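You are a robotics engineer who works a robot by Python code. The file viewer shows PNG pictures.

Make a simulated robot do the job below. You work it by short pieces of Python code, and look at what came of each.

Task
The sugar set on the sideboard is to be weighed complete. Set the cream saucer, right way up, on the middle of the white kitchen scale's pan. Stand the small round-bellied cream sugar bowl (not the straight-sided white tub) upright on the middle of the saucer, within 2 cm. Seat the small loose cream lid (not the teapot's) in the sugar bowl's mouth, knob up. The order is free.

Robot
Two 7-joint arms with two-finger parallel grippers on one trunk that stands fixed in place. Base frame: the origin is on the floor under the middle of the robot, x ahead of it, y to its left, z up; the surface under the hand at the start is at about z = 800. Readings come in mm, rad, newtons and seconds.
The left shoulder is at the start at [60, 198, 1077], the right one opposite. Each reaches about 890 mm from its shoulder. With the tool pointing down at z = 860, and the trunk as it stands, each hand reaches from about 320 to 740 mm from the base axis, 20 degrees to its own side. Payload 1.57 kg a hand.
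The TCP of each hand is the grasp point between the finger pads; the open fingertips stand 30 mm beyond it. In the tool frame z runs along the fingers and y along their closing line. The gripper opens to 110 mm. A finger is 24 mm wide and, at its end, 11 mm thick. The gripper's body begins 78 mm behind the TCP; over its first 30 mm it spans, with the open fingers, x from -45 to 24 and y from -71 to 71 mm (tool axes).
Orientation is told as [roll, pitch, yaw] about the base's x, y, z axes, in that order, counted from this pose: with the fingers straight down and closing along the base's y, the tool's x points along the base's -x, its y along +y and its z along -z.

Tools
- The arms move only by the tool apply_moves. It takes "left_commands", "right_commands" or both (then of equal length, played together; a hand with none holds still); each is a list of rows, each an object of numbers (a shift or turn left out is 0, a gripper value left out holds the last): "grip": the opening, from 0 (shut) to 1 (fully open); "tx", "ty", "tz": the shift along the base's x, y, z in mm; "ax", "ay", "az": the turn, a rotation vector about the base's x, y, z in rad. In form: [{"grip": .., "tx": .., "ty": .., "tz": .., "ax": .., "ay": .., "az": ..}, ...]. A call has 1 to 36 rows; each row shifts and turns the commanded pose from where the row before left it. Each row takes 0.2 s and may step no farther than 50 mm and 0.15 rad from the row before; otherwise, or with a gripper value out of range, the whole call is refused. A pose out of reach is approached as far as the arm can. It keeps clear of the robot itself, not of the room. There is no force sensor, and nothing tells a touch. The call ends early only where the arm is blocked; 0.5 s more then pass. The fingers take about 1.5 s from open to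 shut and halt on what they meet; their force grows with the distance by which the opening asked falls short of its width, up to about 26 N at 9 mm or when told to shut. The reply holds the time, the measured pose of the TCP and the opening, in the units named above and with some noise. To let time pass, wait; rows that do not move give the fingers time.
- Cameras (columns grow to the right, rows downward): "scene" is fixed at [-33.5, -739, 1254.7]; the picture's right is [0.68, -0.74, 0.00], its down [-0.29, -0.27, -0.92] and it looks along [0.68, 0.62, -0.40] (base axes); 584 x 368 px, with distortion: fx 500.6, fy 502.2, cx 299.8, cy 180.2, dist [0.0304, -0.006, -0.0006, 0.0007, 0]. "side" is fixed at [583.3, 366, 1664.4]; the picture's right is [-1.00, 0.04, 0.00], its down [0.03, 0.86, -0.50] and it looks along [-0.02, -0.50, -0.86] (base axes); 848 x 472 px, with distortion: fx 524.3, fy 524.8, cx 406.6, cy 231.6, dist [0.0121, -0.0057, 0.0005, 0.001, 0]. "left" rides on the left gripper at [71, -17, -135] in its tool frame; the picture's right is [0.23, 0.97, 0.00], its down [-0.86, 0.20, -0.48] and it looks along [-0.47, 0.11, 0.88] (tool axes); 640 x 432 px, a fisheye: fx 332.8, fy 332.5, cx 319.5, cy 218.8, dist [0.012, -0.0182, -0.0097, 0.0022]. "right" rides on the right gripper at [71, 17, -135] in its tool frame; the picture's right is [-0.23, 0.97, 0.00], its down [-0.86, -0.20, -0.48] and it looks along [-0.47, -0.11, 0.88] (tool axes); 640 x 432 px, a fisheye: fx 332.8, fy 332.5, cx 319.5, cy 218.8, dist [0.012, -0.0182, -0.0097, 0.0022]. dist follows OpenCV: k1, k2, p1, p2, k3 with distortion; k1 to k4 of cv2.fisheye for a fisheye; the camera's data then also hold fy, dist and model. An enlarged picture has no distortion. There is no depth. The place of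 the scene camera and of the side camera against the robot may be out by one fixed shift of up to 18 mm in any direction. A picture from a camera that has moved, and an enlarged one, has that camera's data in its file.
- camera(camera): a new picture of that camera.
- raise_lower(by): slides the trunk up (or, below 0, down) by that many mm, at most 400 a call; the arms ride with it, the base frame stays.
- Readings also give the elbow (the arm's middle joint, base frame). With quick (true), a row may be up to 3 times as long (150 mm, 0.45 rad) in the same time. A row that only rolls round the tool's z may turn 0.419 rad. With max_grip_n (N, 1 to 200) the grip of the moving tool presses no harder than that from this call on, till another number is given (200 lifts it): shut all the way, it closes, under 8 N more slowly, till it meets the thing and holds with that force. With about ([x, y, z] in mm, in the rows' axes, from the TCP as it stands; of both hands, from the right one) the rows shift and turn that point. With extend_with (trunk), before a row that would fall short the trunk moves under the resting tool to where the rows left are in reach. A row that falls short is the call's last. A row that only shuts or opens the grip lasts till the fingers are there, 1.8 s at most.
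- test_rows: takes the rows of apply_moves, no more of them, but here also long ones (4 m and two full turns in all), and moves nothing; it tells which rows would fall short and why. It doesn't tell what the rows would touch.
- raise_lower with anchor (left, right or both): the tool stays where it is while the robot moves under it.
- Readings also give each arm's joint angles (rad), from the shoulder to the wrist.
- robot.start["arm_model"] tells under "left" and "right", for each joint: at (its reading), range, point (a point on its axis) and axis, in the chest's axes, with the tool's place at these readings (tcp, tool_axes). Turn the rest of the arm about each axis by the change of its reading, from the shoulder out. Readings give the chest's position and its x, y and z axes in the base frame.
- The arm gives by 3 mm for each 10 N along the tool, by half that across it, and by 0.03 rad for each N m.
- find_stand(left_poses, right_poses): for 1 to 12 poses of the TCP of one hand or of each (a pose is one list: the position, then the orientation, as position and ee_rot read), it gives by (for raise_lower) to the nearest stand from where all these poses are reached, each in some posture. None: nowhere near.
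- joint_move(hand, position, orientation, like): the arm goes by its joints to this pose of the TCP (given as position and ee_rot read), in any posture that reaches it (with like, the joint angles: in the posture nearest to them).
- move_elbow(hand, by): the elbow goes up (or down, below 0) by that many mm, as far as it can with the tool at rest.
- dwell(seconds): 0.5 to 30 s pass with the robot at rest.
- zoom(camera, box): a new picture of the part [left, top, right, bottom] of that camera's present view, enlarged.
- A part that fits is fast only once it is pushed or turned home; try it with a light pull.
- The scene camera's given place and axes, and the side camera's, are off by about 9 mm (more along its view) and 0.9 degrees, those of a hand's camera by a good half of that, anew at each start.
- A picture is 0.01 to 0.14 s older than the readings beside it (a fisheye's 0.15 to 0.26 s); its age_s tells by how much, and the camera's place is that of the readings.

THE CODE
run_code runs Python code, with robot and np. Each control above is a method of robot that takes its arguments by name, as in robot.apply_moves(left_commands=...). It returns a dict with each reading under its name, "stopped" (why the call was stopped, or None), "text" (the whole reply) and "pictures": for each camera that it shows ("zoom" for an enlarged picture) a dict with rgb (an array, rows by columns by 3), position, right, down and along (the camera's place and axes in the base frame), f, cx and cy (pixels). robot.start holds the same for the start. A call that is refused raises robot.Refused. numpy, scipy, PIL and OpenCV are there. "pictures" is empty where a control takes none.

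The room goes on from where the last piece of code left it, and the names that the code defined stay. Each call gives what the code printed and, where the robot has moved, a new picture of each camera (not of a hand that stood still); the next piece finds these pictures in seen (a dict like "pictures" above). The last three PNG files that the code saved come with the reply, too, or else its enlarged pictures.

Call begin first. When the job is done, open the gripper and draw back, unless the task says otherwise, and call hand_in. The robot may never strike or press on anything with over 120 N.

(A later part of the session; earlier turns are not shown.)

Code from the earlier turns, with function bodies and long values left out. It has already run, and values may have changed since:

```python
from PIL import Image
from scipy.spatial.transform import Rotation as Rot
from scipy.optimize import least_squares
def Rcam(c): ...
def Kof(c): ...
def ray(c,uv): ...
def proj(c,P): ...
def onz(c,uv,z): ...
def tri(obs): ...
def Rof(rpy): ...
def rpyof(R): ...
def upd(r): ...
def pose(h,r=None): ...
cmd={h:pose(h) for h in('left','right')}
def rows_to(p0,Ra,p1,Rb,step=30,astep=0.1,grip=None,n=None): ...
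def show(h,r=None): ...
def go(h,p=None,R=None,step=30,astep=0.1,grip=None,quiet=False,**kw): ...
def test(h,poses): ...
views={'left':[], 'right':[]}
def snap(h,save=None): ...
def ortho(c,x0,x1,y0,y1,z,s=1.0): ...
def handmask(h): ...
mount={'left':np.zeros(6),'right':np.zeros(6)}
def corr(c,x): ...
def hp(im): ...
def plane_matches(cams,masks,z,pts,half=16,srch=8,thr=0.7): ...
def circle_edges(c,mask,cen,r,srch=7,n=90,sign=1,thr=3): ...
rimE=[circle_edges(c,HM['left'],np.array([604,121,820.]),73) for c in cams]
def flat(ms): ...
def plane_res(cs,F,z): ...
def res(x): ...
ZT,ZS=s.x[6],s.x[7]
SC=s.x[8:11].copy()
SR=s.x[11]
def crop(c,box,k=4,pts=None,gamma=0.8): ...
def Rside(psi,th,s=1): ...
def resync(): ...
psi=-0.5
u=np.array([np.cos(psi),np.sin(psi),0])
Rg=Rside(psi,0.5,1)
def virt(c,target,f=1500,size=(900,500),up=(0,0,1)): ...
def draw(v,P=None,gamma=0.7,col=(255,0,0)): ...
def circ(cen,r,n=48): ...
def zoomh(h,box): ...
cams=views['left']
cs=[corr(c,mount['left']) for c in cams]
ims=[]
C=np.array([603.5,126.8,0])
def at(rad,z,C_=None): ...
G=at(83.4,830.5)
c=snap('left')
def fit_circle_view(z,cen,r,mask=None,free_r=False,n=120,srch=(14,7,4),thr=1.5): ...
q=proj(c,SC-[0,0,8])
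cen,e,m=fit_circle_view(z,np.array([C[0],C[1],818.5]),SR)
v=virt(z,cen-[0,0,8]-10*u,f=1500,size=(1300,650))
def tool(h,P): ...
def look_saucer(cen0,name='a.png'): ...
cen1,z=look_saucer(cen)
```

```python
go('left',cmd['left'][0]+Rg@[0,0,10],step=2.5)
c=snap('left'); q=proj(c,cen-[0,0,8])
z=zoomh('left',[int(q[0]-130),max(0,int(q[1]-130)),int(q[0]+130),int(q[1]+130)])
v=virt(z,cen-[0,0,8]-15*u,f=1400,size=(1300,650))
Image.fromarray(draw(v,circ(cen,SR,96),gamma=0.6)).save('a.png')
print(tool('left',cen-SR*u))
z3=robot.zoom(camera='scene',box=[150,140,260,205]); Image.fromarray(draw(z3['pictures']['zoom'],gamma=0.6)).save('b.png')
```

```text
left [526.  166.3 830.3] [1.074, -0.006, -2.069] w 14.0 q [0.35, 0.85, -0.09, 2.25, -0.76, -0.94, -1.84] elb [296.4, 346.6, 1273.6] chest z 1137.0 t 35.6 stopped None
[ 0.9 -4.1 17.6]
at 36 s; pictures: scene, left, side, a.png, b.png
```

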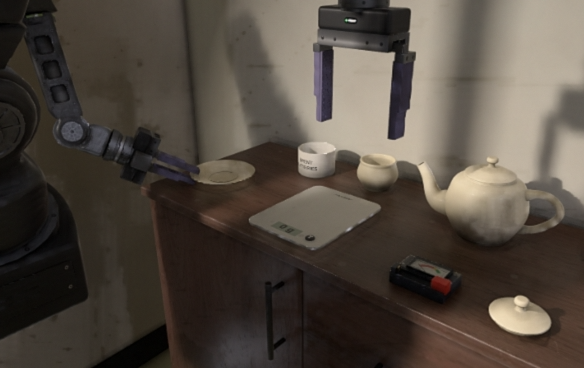

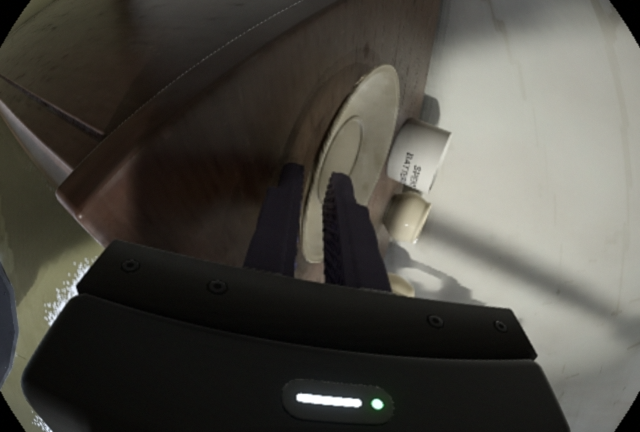

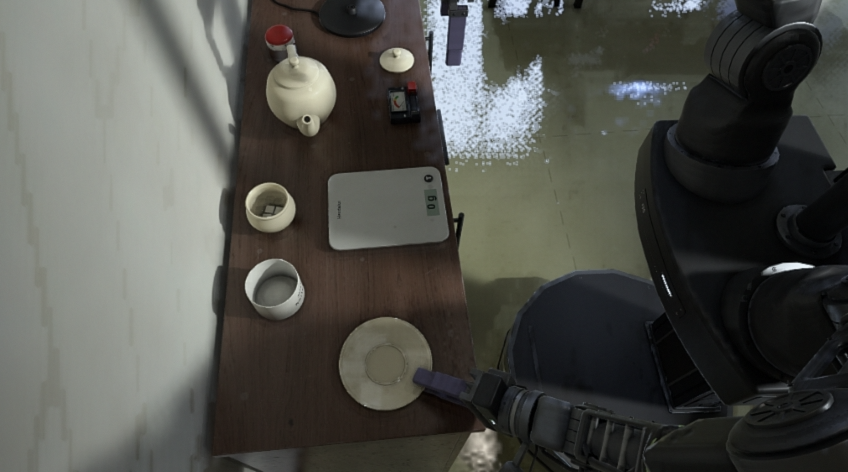

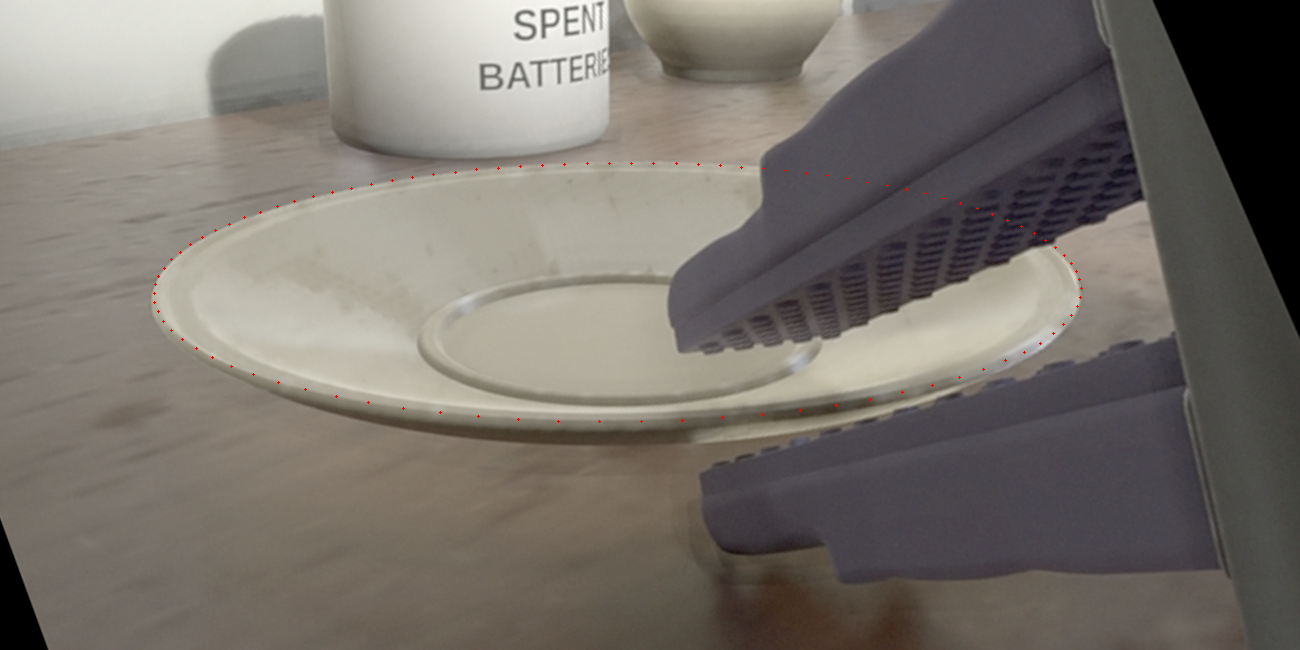

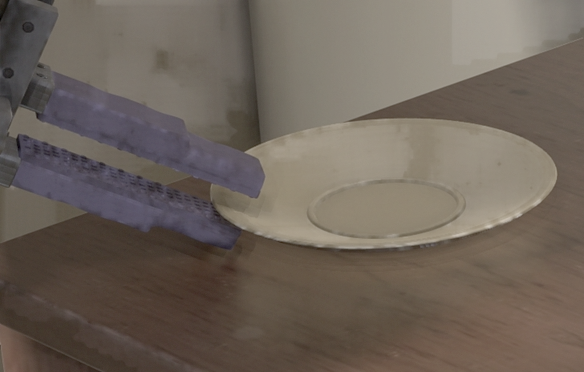

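```python
print(cmd['left'][0])
go('left',cmd['left'][0]+4*u+[0,0,0.8],step=1.5)
print(tool('left',cen-SR*u))
def grip(h,g,n=2,**kw):
    r=upd(robot.apply_moves(**{h+'_commands':[{'grip':float(g)}]+[{}]*0+[{'tx':0.0}]*n},**kw)); show(h); return r
grip('left',0,4)
c=snap('left'); q=proj(c,cen-[0,0,8])
z=zoomh('left',[int(q[0]-130),max(0,int(q[1]-130)),int(q[0]+130),int(q[1]+130)])
v=virt(z,cen-[0,0,8]-15*u,f=1400,size=(1300,650))
Image.fromarray(draw(v,circ(cen,SR,96),gamma=0.6)).save('a.png')
z3=robot.zoom(camera='scene',box=[150,140,260,205]); Image.fromarray(draw(z3['pictures']['zoom'],gamma=0.6)).save('b.png')
```

```text
[528.1 165.4 828.2]
left [529.8 163.4 830.8] [1.073, -0.002, -2.071] w 14.4 q [0.34, 0.85, -0.08, 2.24, -0.75, -0.93, -1.84] elb [298.0, 342.4, 1271.9] chest z 1136.8 t 37.0 stopped None
[ 1.6 -6.8 13.7]
left [533.1 161.2 830.9] [1.086, -0.006, -2.071] w 2.3 q [0.34, 0.86, -0.08, 2.23, -0.75, -0.95, -1.85] elb [299.5, 342.4, 1271.6] chest z 1137.0 t 38.6 stopped None
at 39 s; pictures: scene, left, side, a.png, b.png
```

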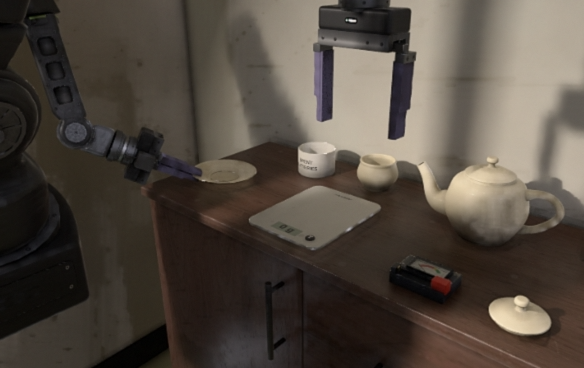

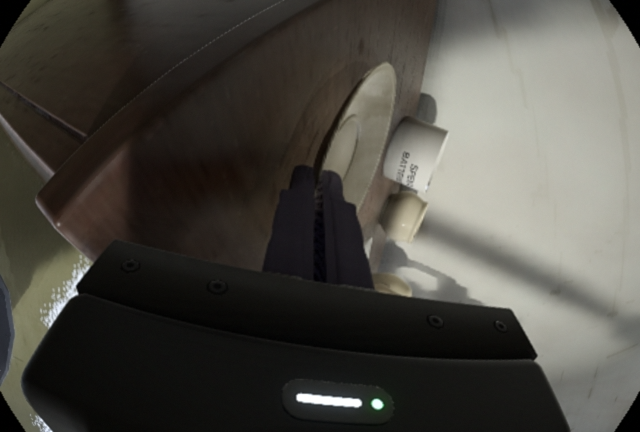

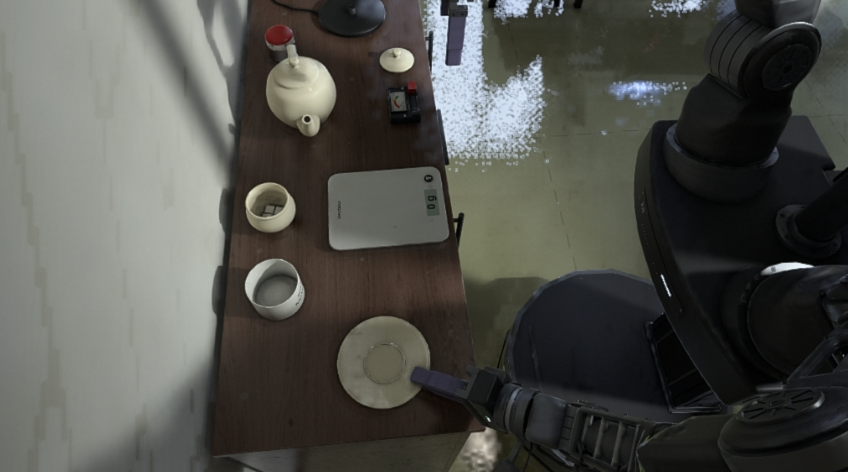

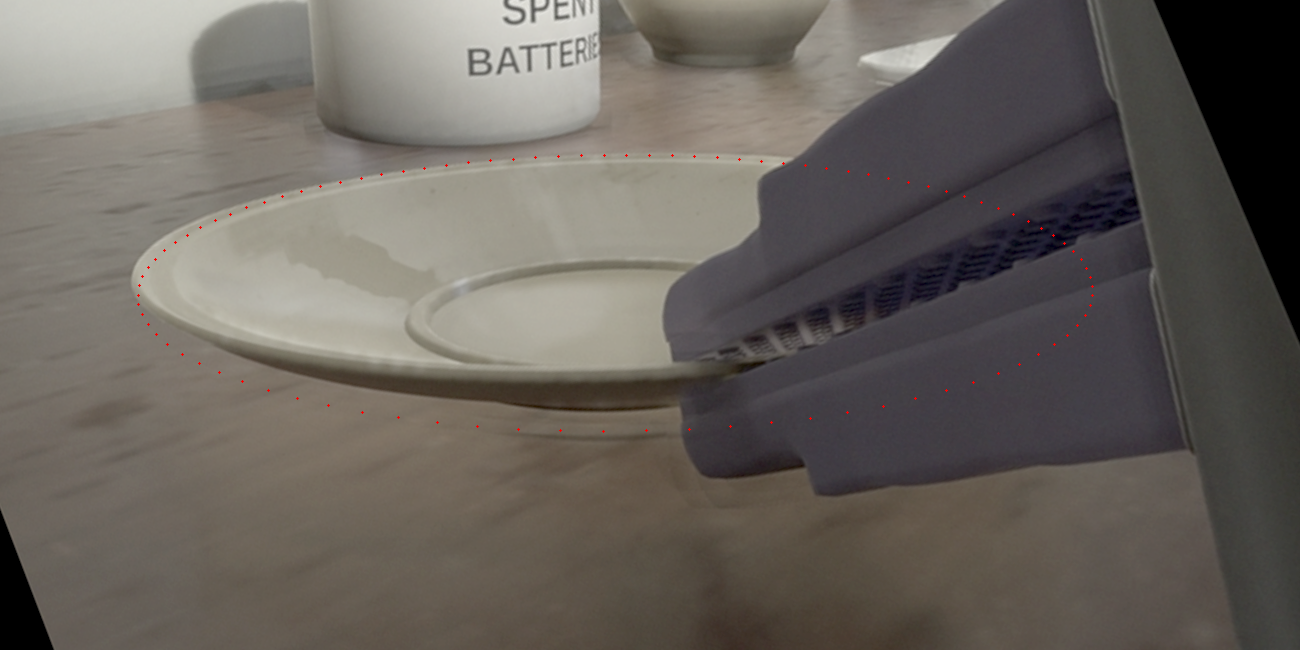

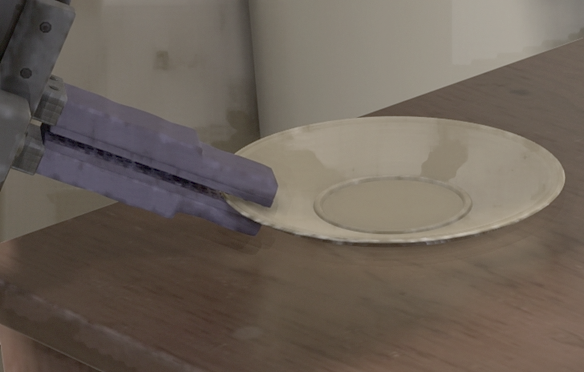

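```python
go('left',cmd['left'][0]+[0,0,15],step=3)
c=snap('left'); show('left'); q=proj(c,cen+[0,0,5])
z=zoomh('left',[int(q[0]-130),max(0,int(q[1]-130)),int(q[0]+130),int(q[1]+130)])
v=virt(z,cen+[0,0,5]-15*u,f=1400,size=(1300,650)); v1=v
Image.fromarray(draw(v,gamma=0.6)).save('a.png')
z3=robot.zoom(camera='scene',box=[150,130,270,205]); Image.fromarray(draw(z3['pictures']['zoom'],gamma=0.6)).save('b.png')
```

```text
left [531.3 162.9 844.4] [1.065, -0.006, -2.067] w 2.1 q [0.32, 0.8, -0.08, 2.26, -0.74, -0.9, -1.83] elb [292.5, 340.6, 1285.9] chest z 1137.0 t 40.5 stopped None
left [531.3 162.9 844.4] [1.065, -0.006, -2.067] w 2.1 q [0.32, 0.8, -0.08, 2.26, -0.74, -0.9, -1.83] elb [292.5, 340.6, 1285.9] chest z 1137.0 t 40.5 stopped None
at 41 s; pictures: scene, left, side, a.png, b.png
```

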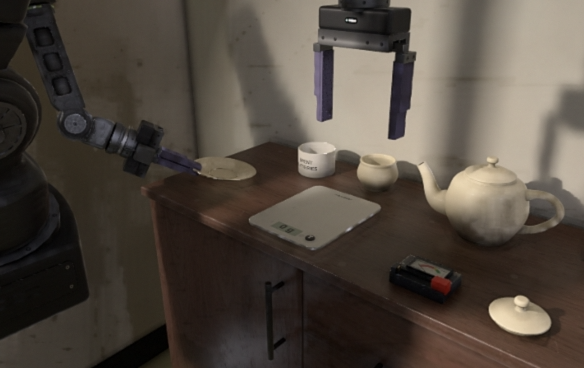

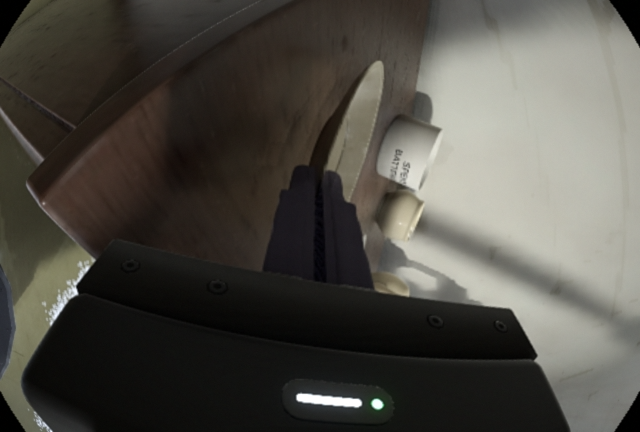

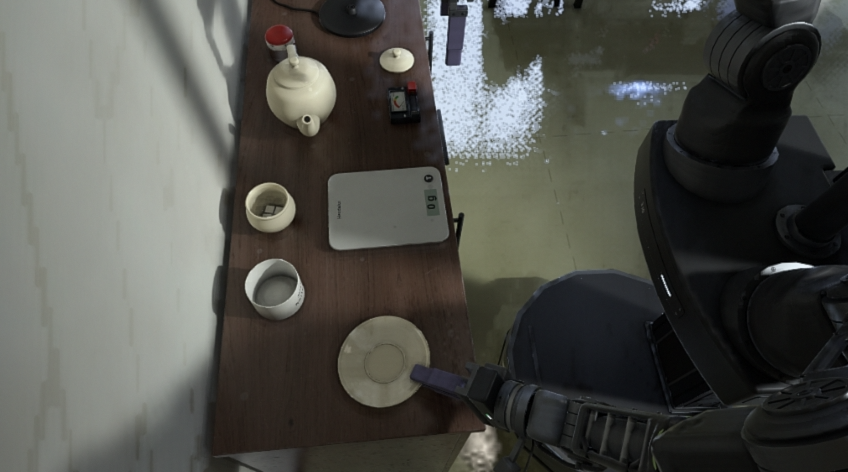

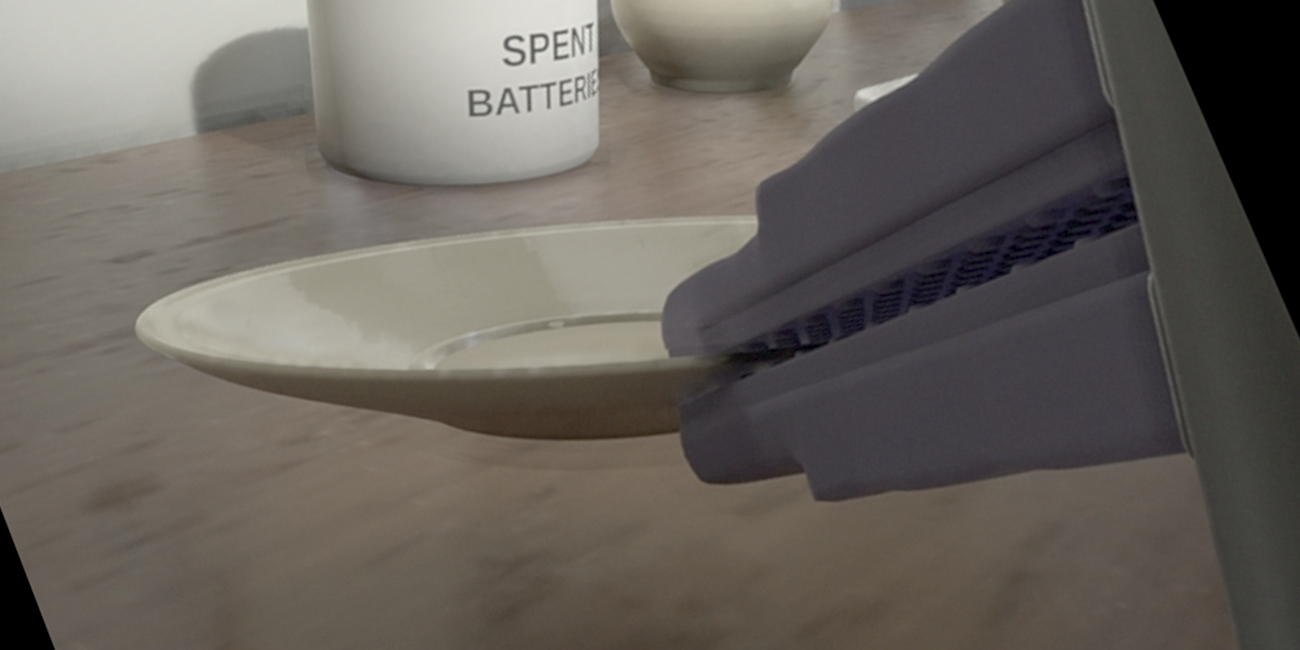

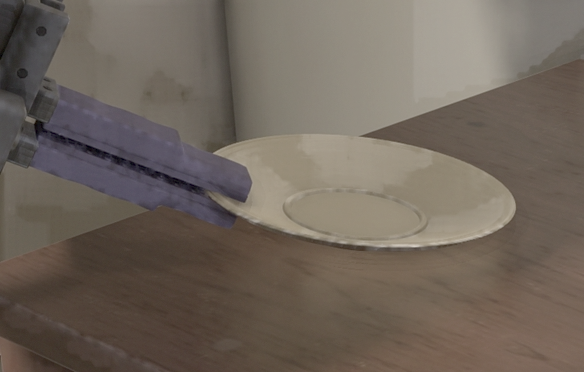

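```python
def circ3(cen,r,tilt,n=360):
    Rt=Rot.from_rotvec([tilt[0],tilt[1],0]).as_matrix()
    return (circ([0,0,0],r,n)@Rt.T)+cen
def fit_pts(v,e,x0,r,prior=None):
    e=np.array(e,float)
    def f(y):
        pp=proj(v,circ3(y[:3],r,y[3:5],1440))
        d=np.linalg.norm(e[:,None]-pp[None],axis=2); i=d.argmin(1)
        t=pp[(i+1)%1440]-pp[i-1]; t/=np.linalg.norm(t,axis=1)[:,None]; w=e-pp[i]
        out=w[:,0]*t[:,1]-w[:,1]*t[:,0]
        return out if prior is None else np.r_[out,prior(y)]
    s_=least_squares(f,x0,x_scale=[1,1,1,.02,.02]); return s_.x,s_.fun
w=np.array([-u[1],u[0],0])
def prior(y):
    Rt=Rot.from_rotvec([y[3],y[4],0]).as_matrix()
    return (tool('left',y[:3]-SR*Rt@u)-[1.5,0,14])*[1,1,1]
e=[(136,327),(160,303),(200,284),(300,257),(400,240),(500,228),(600,220),(750,217),(160,347),(230,366),(330,375),(450,374),(560,369),(660,363)]
x,f=fit_pts(v1,e,np.r_[608,122,825,0.17*w[:2]],SR,prior); print(x,np.round(x[3:]@w[:2],3),np.round(x[3:]@u[:2],3),f)
Rt=Rot.from_rotvec([x[3],x[4],0]).as_matrix()
print('foot lowest',((circ([0,0,-20.5],30)@Rt.T)+x[:3])[:,2].min(), 'rim tool',tool('left',x[:3]-SR*Rt@u))
```

```text
[608.7 122.9 826.2   0.1   0.1] 0.162 -0.009 [-0.1  1.7 -0.3 -1.5 -1.4 -1.  -0.4  3.   0.8 -1.7 -2.1  0.6  1.8  0.7
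  0.5  1.1  0.8]
foot lowest 801.0833793714734 rim tool [ 2.   1.1 14.8]
at 41 s; pictures: none, as the robot has not moved
```

```python
def go_about(h,Pt,dp,R,**kw):
    p0,Ra=cmd[h]; return go(h,p0+Ra@Pt+dp-R@Pt,R,**kw)
R2=Rside(psi,0.35,1)
go_about('left',np.array([0,0,22.]),np.array([0,0,12.]),R2,step=3,astep=0.02)
c=snap('left'); show('left')
def look_held(name='a.png'):
    c=snap('left'); p,R=pose('left'); T=p+R@[0,0,30]+45*u; q=proj(c,T)
    z=zoomh('left',[int(q[0]-130),max(0,int(q[1]-130)),int(q[0]+130),int(q[1]+130)])
    v=virt(z,T,f=1400,size=(1300,650))
    Image.fromarray(draw(v,gamma=0.6)).save(name); return v
v1=look_held()
z3=robot.zoom(camera='scene',box=[150,120,270,205]); Image.fromarray(draw(z3['pictures']['zoom'],gamma=0.6)).save('b.png')
```

```text
left [530.9 163.  852.6] [1.213, 0.0, -2.069] w 2.1 q [0.39, 0.86, -0.08, 2.25, -0.82, -1.09, -1.86] elb [298.4, 352.6, 1263.3] chest z 1137.0 t 43.1 stopped None
left [530.9 163.  852.6] [1.213, 0.0, -2.069] w 2.1 q [0.39, 0.86, -0.08, 2.25, -0.82, -1.09, -1.86] elb [298.4, 352.6, 1263.3] chest z 1137.0 t 43.1 stopped None
at 44 s; pictures: scene, left, side, a.png, b.png
```

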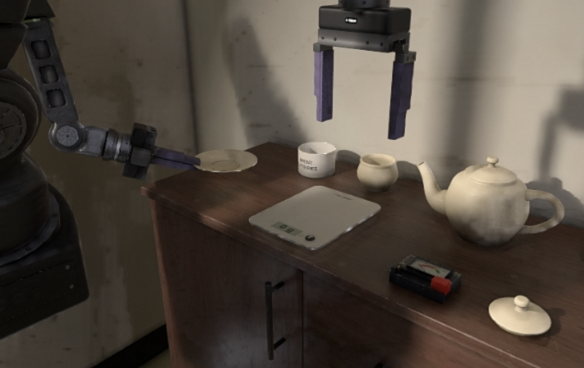

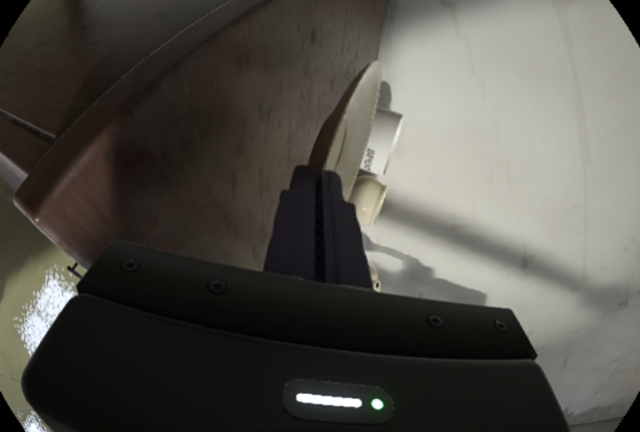

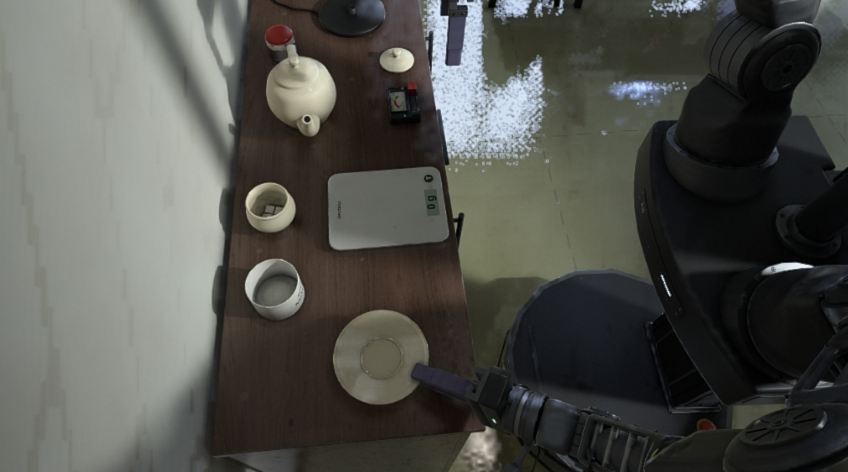

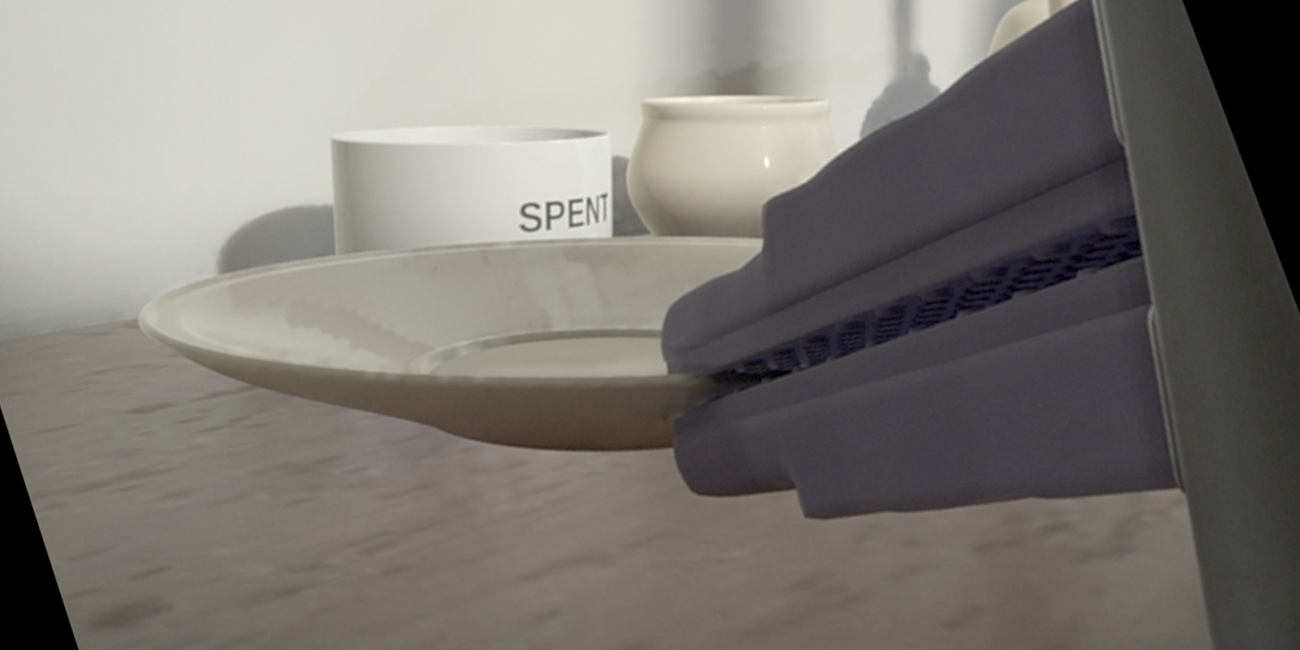

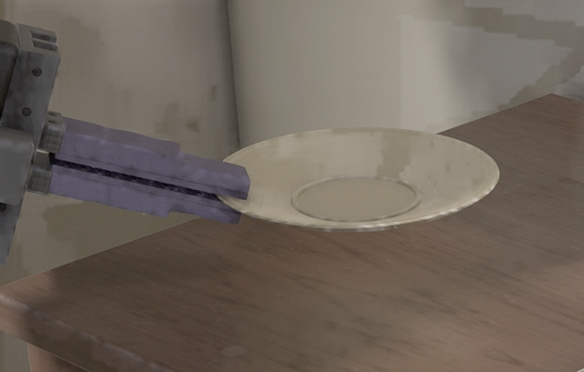

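```python
p0=cmd['left'][0].copy()
test('left',[(p0+[0,0,14],R2),(p0+[-7,-296,14],R2),(p0+[-7,-296,-10],R2),(p0+[-7,-296,-10]-35*u,R2)])
go('left',p0+[0,0,14],step=4)
def smooth(h,p,R=None,vmax=14,amax=0.04,**kw):
    p0,Ra=cmd[h]; p=np.array(p,float); R=Ra if R is None else (Rof(R) if np.ndim(R)==1 else R)
    rv=Rot.from_matrix(R@Ra.T).as_rotvec(); d=p-p0
    n=int(min(36,max(4,np.ceil(1.5*np.linalg.norm(d)/vmax),np.ceil(1.5*np.linalg.norm(rv)/amax))))
    t=np.linspace(0,1,n+1); s_=np.diff(3*t**2-2*t**3)
    rows=[{k:float(v) for k,v in zip(('tx','ty','tz','ax','ay','az'),np.r_[d,rv]*a)} for a in s_]
    r=upd(robot.apply_moves(**{h+'_commands':rows},**kw))
    if r['stopped']: print('STOPPED',r['text']); cmd[h]=pose(h)
    else: cmd[h]=(p,R)
    show(h); return r
smooth('left',p0+[-7,-296,14])
v1=look_held()
z3=robot.zoom(camera='side',box=[310,140,480,280]); Image.fromarray(draw(z3['pictures']['zoom'],gamma=0.7)).save('b.png')
z4=robot.zoom(camera='scene',box=[220,160,400,270]); Image.fromarray(draw(z4['pictures']['zoom'],gamma=0.7)).save('c.png')
```

```text
every row is in reach
left [531.2 163.9 867.4] [1.215, -0.004, -2.07] w 2.0 q [0.38, 0.82, -0.07, 2.28, -0.82, -1.08, -1.84] elb [291.5, 351.7, 1277.0] chest z 1137.0 t 45.1 stopped None
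left [ 523.9 -133.4  868. ] [1.215, -0.002, -2.07] w 2.0 q [-0.14, 1.22, 0.31, 2.08, 0.06, -1.2, -2.24] elb [355.0, 173.1, 1225.5] chest z 1137.7 t 51.7 stopped None
at 52 s; pictures: scene, left, side, a.png, b.png, c.png
```

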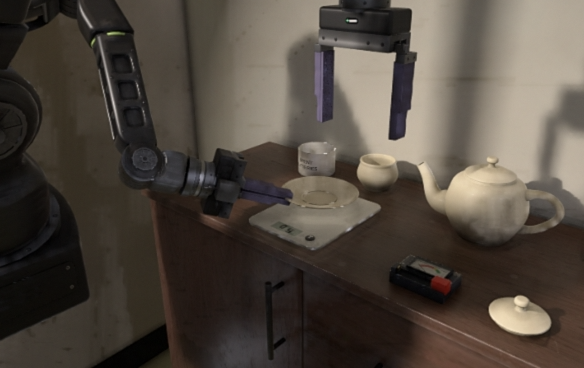

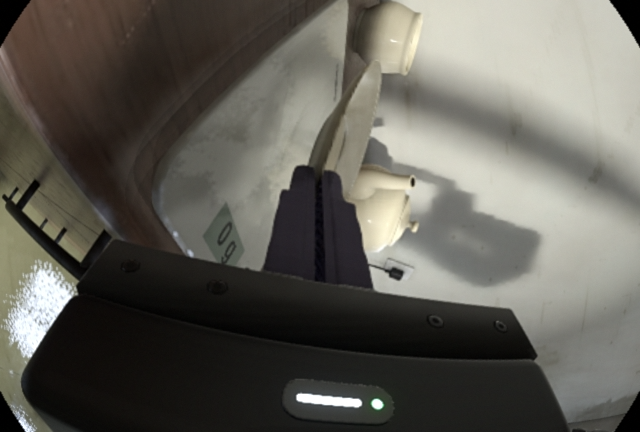

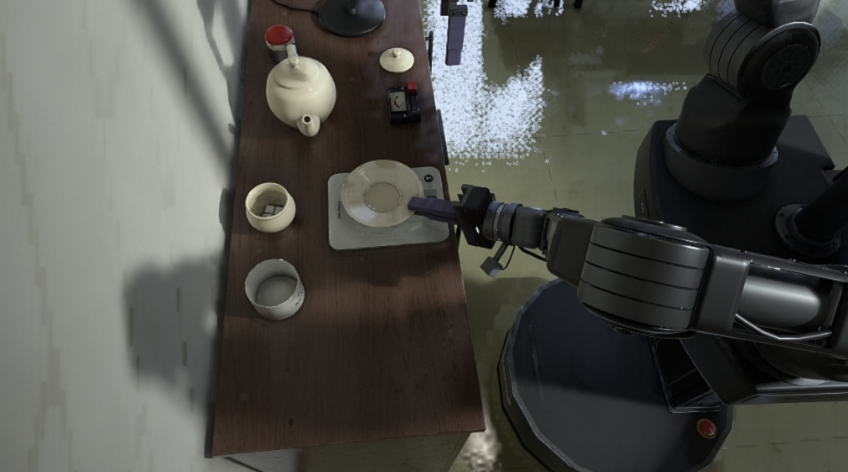

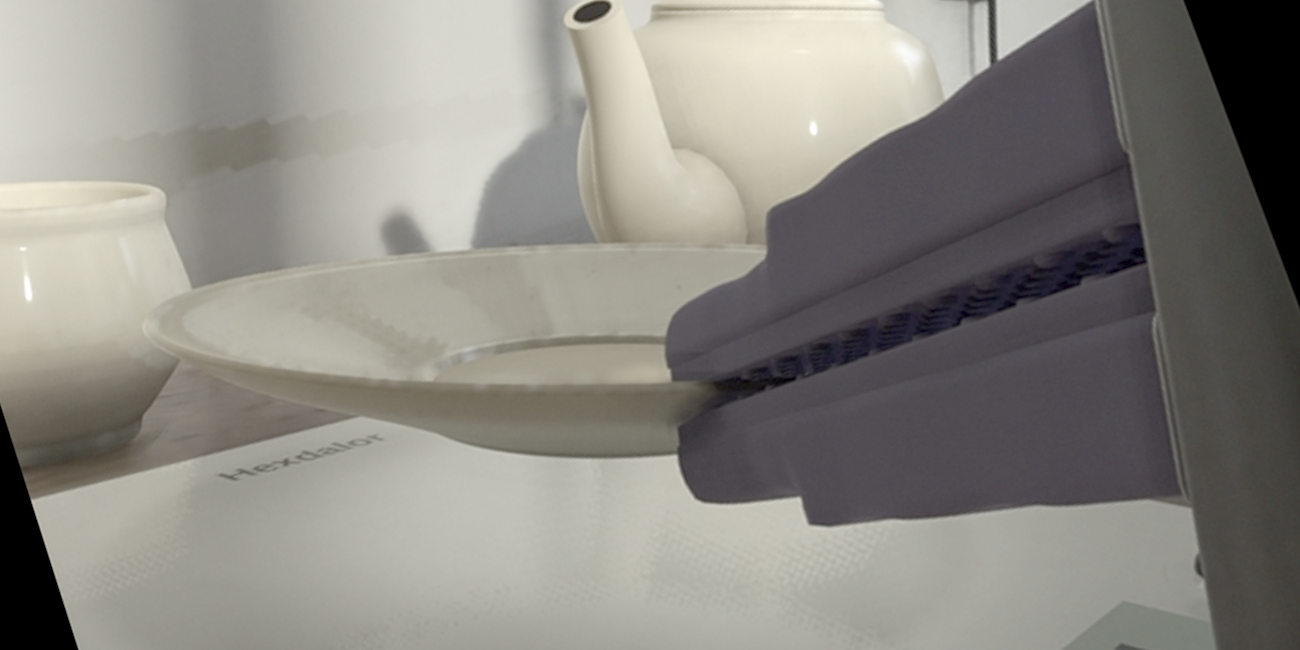

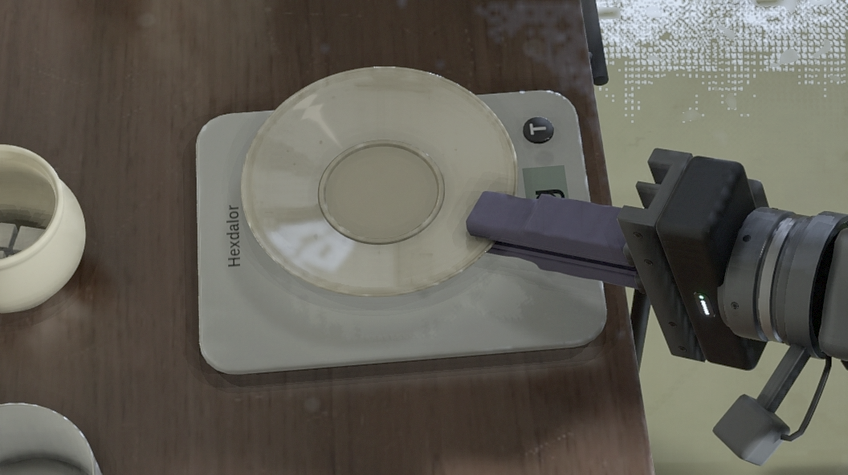

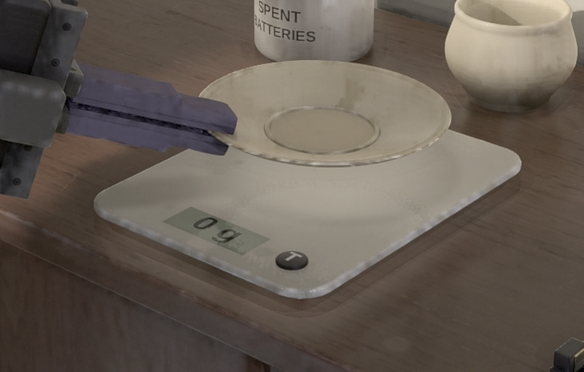

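```python
e=[(143,332),(165,305),(220,283),(300,266),(400,254),(500,247),(600,243),(750,246),(170,352),(240,370),(330,380),(450,386),(560,387),(660,386)]
x,f=fit_pts(v1,e,np.r_[602,-173,860,0.02*w[:2]],SR,prior); print(x,np.round(x[3:]@w[:2],3),np.round(x[3:]@u[:2],3),f)
zs_=z3['pictures']['zoom']
P=onz(zs_,[(242,182),(517,178),(380,67),(385,295)],x[2]); print(P,(P[0,0]+P[1,0])/2,(P[2,1]+P[3,1])/2)
Q=onz(zs_,[(197,240),(592,215),(500,92),(240,112),(400,361)],ZS); print(Q)
zc=z4['pictures']['zoom']
print(tri([(zs_,(381,192)),(zc,(322,128))]), tri([(zs_,(538,130)),(zc,(291,259))]))
```

```text
[ 602.4 -173.7  860.4    0.     0. ] 0.024 -0.011 [ 0.4  2.1 -0.9 -1.9 -1.3 -0.4 -0.3  2.5 -1.3 -1.5 -0.   1.1  1.3 -0.3
  0.8 -0.7  0.8]
[[ 681.8 -187.7  860.4]
 [ 531.9 -184.3  860.4]
 [ 605.3 -263.5  860.4]
 [ 605.2 -112.9  860.4]] 606.8408855237462 -188.19096356933466
[[ 711.8 -180.2  815.2]
 [ 487.8 -188.1  815.2]
 [ 535.7 -277.3  815.2]
 [ 689.6 -268.8  815.2]
 [ 599.1  -97.9  815.2]]
(array([ 611.1, -188.6,  852.6]), [np.float64(6.331092201163484), np.float64(6.331092201163547)]) (array([ 520.3, -245.4,  826.8]), [np.float64(6.24755595370016), np.float64(6.247555953700307)])
at 52 s; pictures: none, as the robot has not moved
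```

```python
smooth('left',cmd['left'][0]+[-2,2.5,-21],vmax=4)
def disp():
    z4=robot.zoom(camera='scene',box=[235,175,385,260]); return draw(z4['pictures']['zoom'],gamma=0.7)
robot.dwell(seconds=0.7); a=disp()
go('left',cmd['left'][0]+[0,0,-3.5],step=1.2); robot.dwell(seconds=0.7); b=disp()
Image.fromarray(np.hstack([a,b])).save('b.png')
v1=look_held()
```

```text
left [ 522.  -130.9  846.7] [1.215, -0.002, -2.07] w 2.0 q [-0.13, 1.29, 0.29, 2.04, 0.02, -1.23, -2.24] elb [363.8, 170.6, 1206.6] chest z 1138.5 t 54.1 stopped None
left [ 522.2 -130.8  843.8] [1.22, -0.002, -2.07] w 2.0 q [-0.13, 1.3, 0.29, 2.04, 0.0, -1.24, -2.23] elb [360.0, 166.3, 1201.9] chest z 1138.6 t 55.8 stopped None
at 57 s; pictures: scene, left, side, b.png, a.png
```

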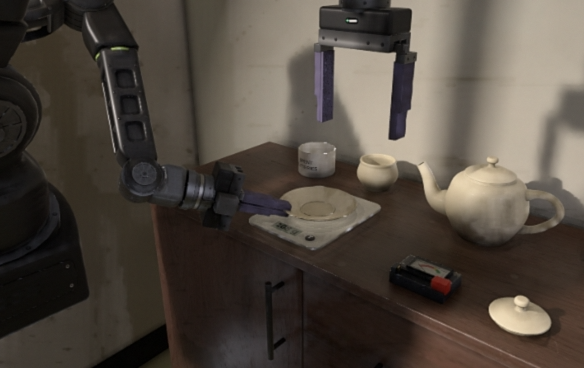

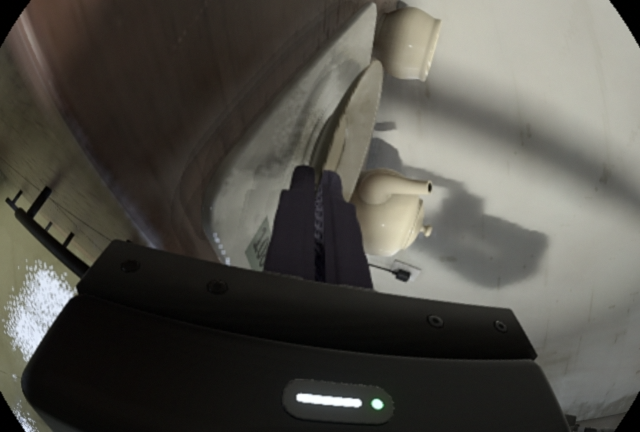

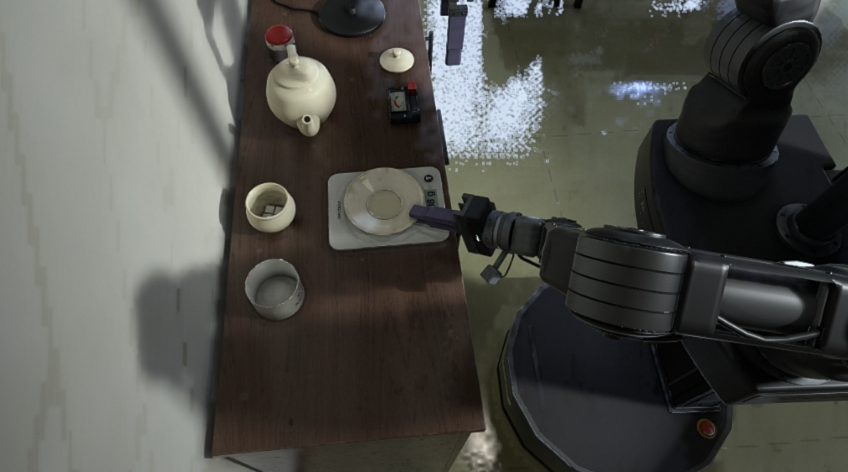

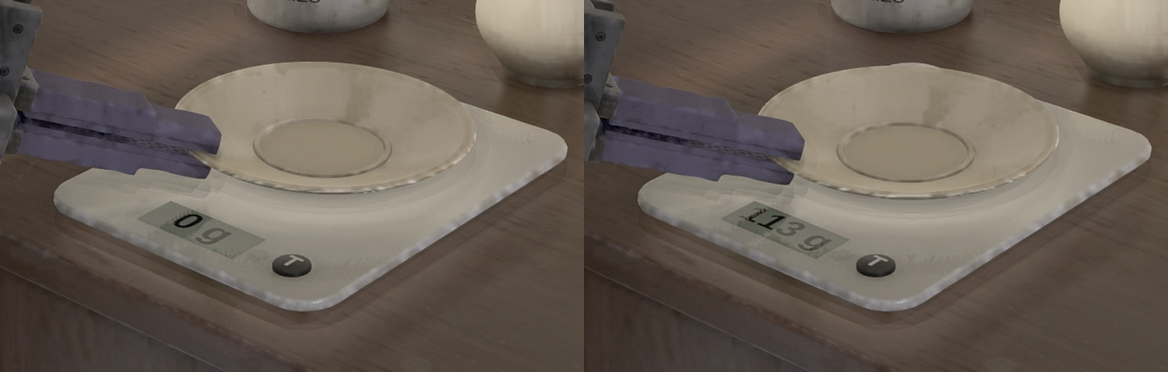

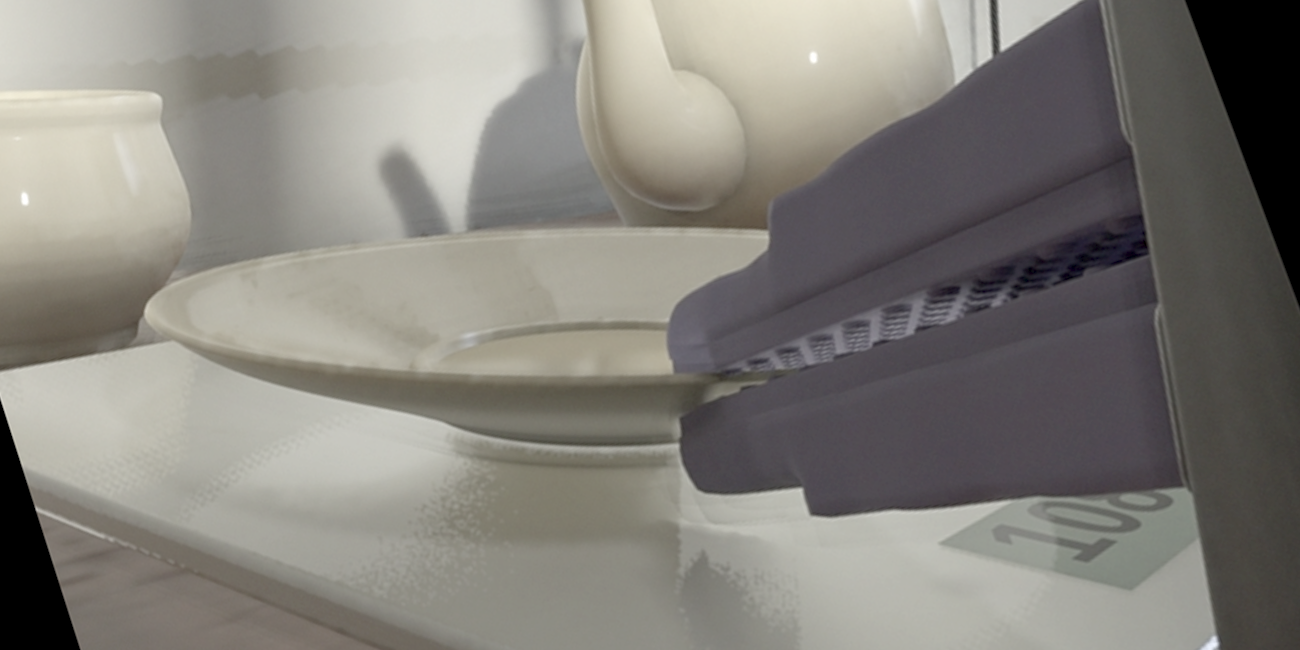

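```python
grip('left',6/110,2); grip('left',10.5/110,3)
v1=look_held(); Image.fromarray(disp()).save('b.png')
```

```text
left [ 521.7 -130.4  843. ] [1.223, -0.002, -2.071] w 5.7 q [-0.13, 1.3, 0.28, 2.04, 0.0, -1.24, -2.23] elb [360.0, 166.3, 1201.9] chest z 1138.5 t 58.6 stopped None
left [ 521.9 -130.5  843.4] [1.223, -0.002, -2.071] w 10.3 q [-0.13, 1.3, 0.28, 2.04, 0.0, -1.23, -2.23] elb [360.0, 166.3, 1201.9] chest z 1138.6 t 60.0 stopped None
at 61 s; pictures: scene, left, side, a.png, b.png
```

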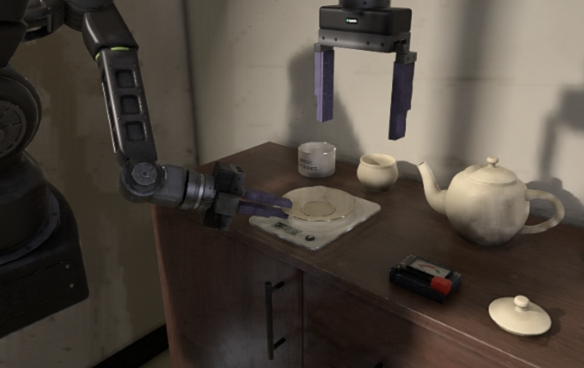

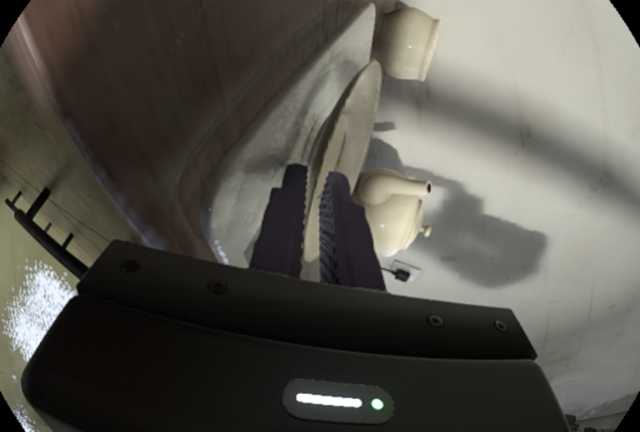

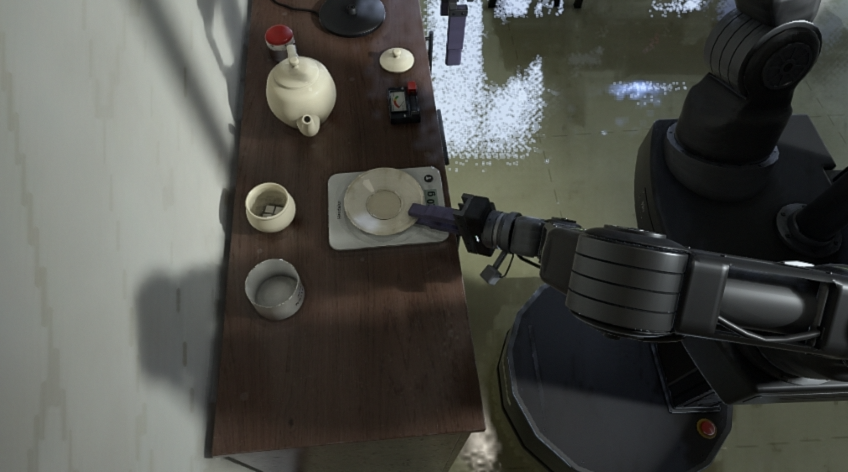

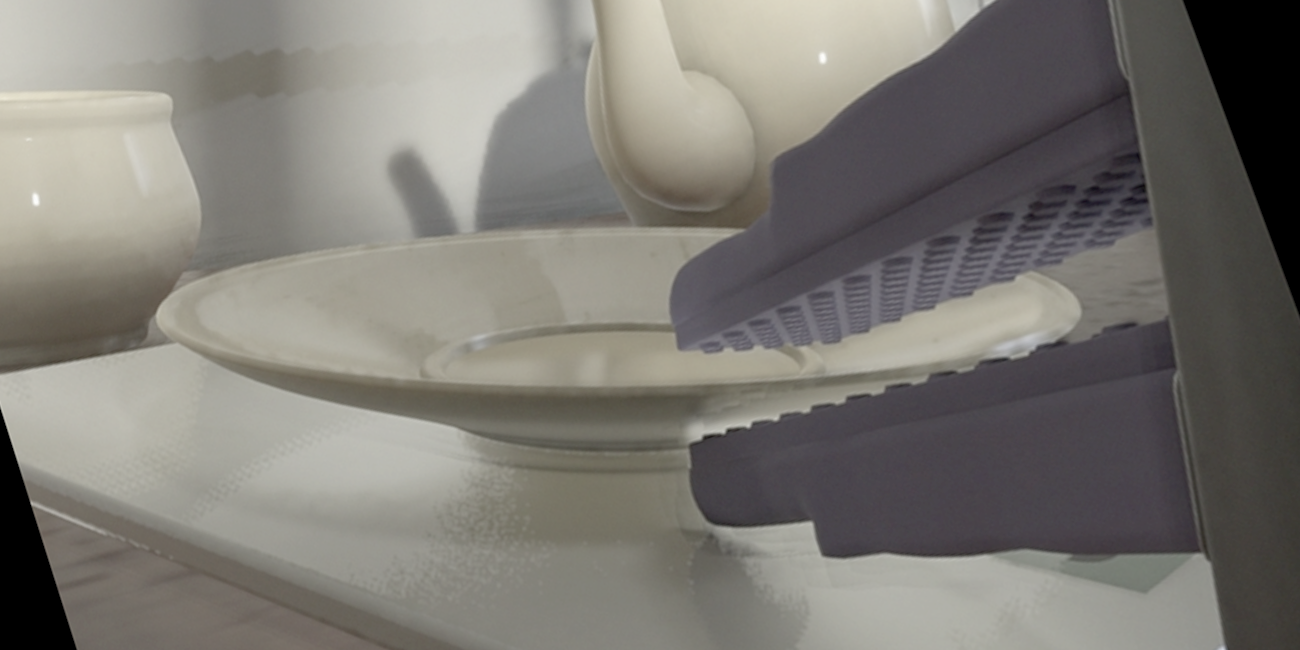

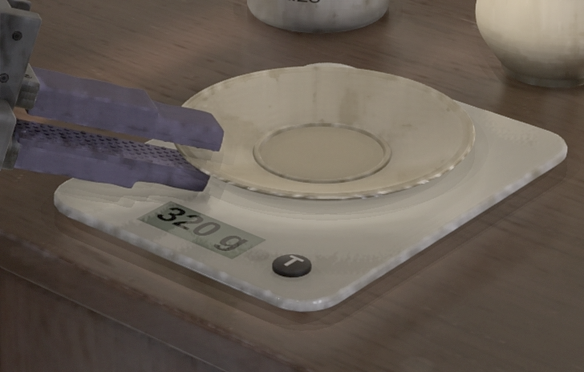

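```python
go('left',cmd['left'][0]-3*R2[:,2]+[0,0,0.8],step=1.5)
smooth('left',cmd['left'][0]-30*R2[:,2],vmax=5)
robot.dwell(seconds=1); Image.fromarray(disp()).save('b.png')
test('left',[(cmd['left'][0]+[0,0,50],Rside(psi,0.6,1)),([540,-20,960],[0,-0.3,-0.3]),([520,120,1000],[0,0,0])])
```

```text
left [ 518.2 -128.9  844.6] [1.221, -0.002, -2.071] w 10.4 q [-0.13, 1.29, 0.28, 2.05, 0.0, -1.24, -2.23] elb [361.8, 170.6, 1207.1] chest z 1138.5 t 61.3 stopped None
left [ 494.  -117.3  855.7] [1.221, -0.002, -2.071] w 10.4 q [-0.13, 1.25, 0.28, 2.16, 0.01, -1.31, -2.22] elb [360.0, 174.8, 1215.0] chest z 1138.6 t 63.4 stopped None
every row is in reach
at 64 s; pictures: scene, left, side, b.png
```

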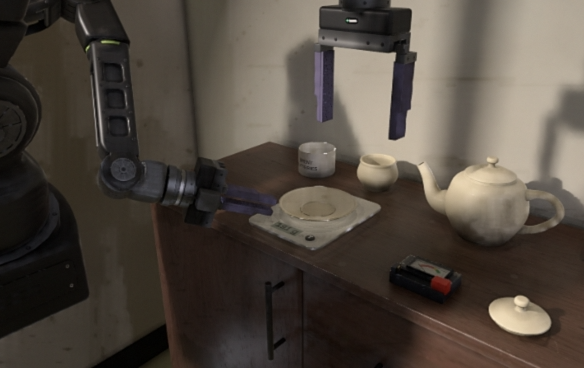

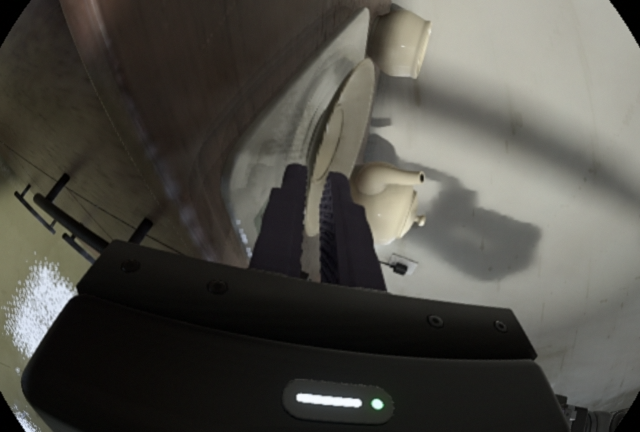

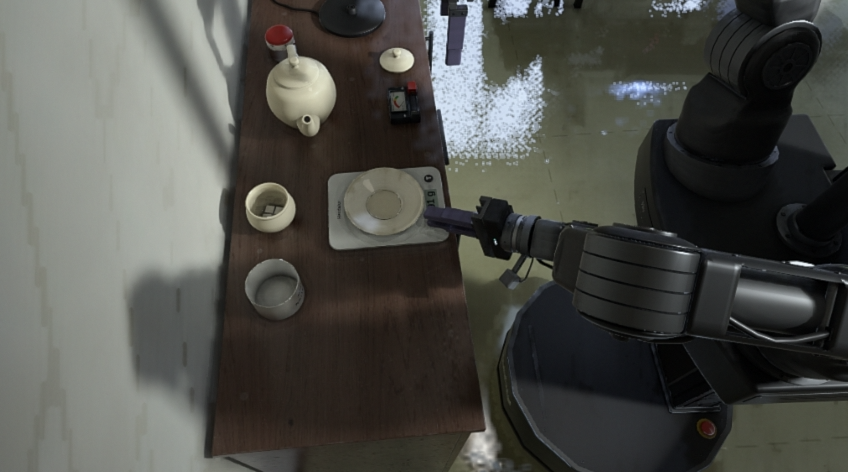

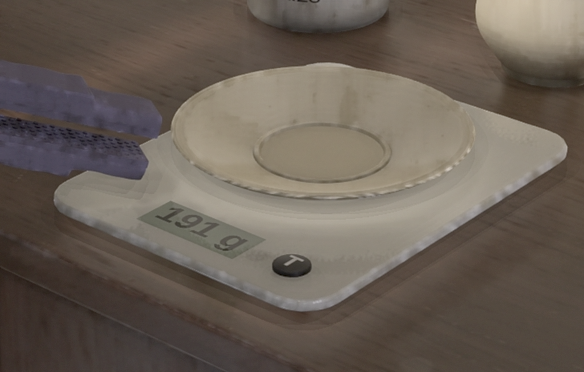

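```python
go('left',cmd['left'][0]+[0,0,50],Rside(psi,0.6,1),step=15)
go('left',[540,-20,960],[0,-0.3,-0.3],grip=1.0); snap('left','a.png')
go('left',[480,200,1060],[0,0,0])
r=upd(robot.raise_lower(by=-60)); resync(); show('right')
test('right',[([520,-180,960],[0,0,0]),([560,-100,940],[0,-0.3,0.6]),([620,-170,950],[0,-0.6,0.1]),([540,-260,960],[0,-0.2,-0.5]),([520,-400,940],[0,0,0.3]),([510,-570,930],[0,0,0]),([540,-520,930],[0,-0.2,-0.7])])
```

```text
left [ 495.1 -117.8  904.8] [0.976, -0.003, -2.069] w 10.4 q [-0.17, 0.94, 0.41, 2.23, 0.42, -0.93, -2.39] elb [322.4, 197.4, 1303.1] chest z 1135.9 t 65.7 stopped None
left [542.3 -19.6 960.3] [-0.003, -0.302, -0.299] w 109.9 q [0.13, 0.82, 0.75, 1.8, 1.93, -0.94, -2.2] elb [302.3, 270.7, 1316.5] chest z 1137.0 t 69.9 stopped None
left [ 480.5  198.6 1060.3] [0.0, -0.003, -0.004] w 109.9 q [0.65, 0.38, 0.94, 1.83, 2.46, -1.26, -2.6] elb [180.7, 345.7, 1381.8] chest z 1137.0 t 72.7 stopped None
right [ 475.9 -352.4 1020.4] [0.003, 0.001, 0.0] w 110.0 q [-0.1, 0.19, -0.33, 1.7, -0.3, 1.19, -0.12] elb [154.3, -300.3, 1359.5] chest z 1077.7 t 74.0 stopped None
every row is in reach
at 74 s; pictures: scene, right, left, side, a.png
```

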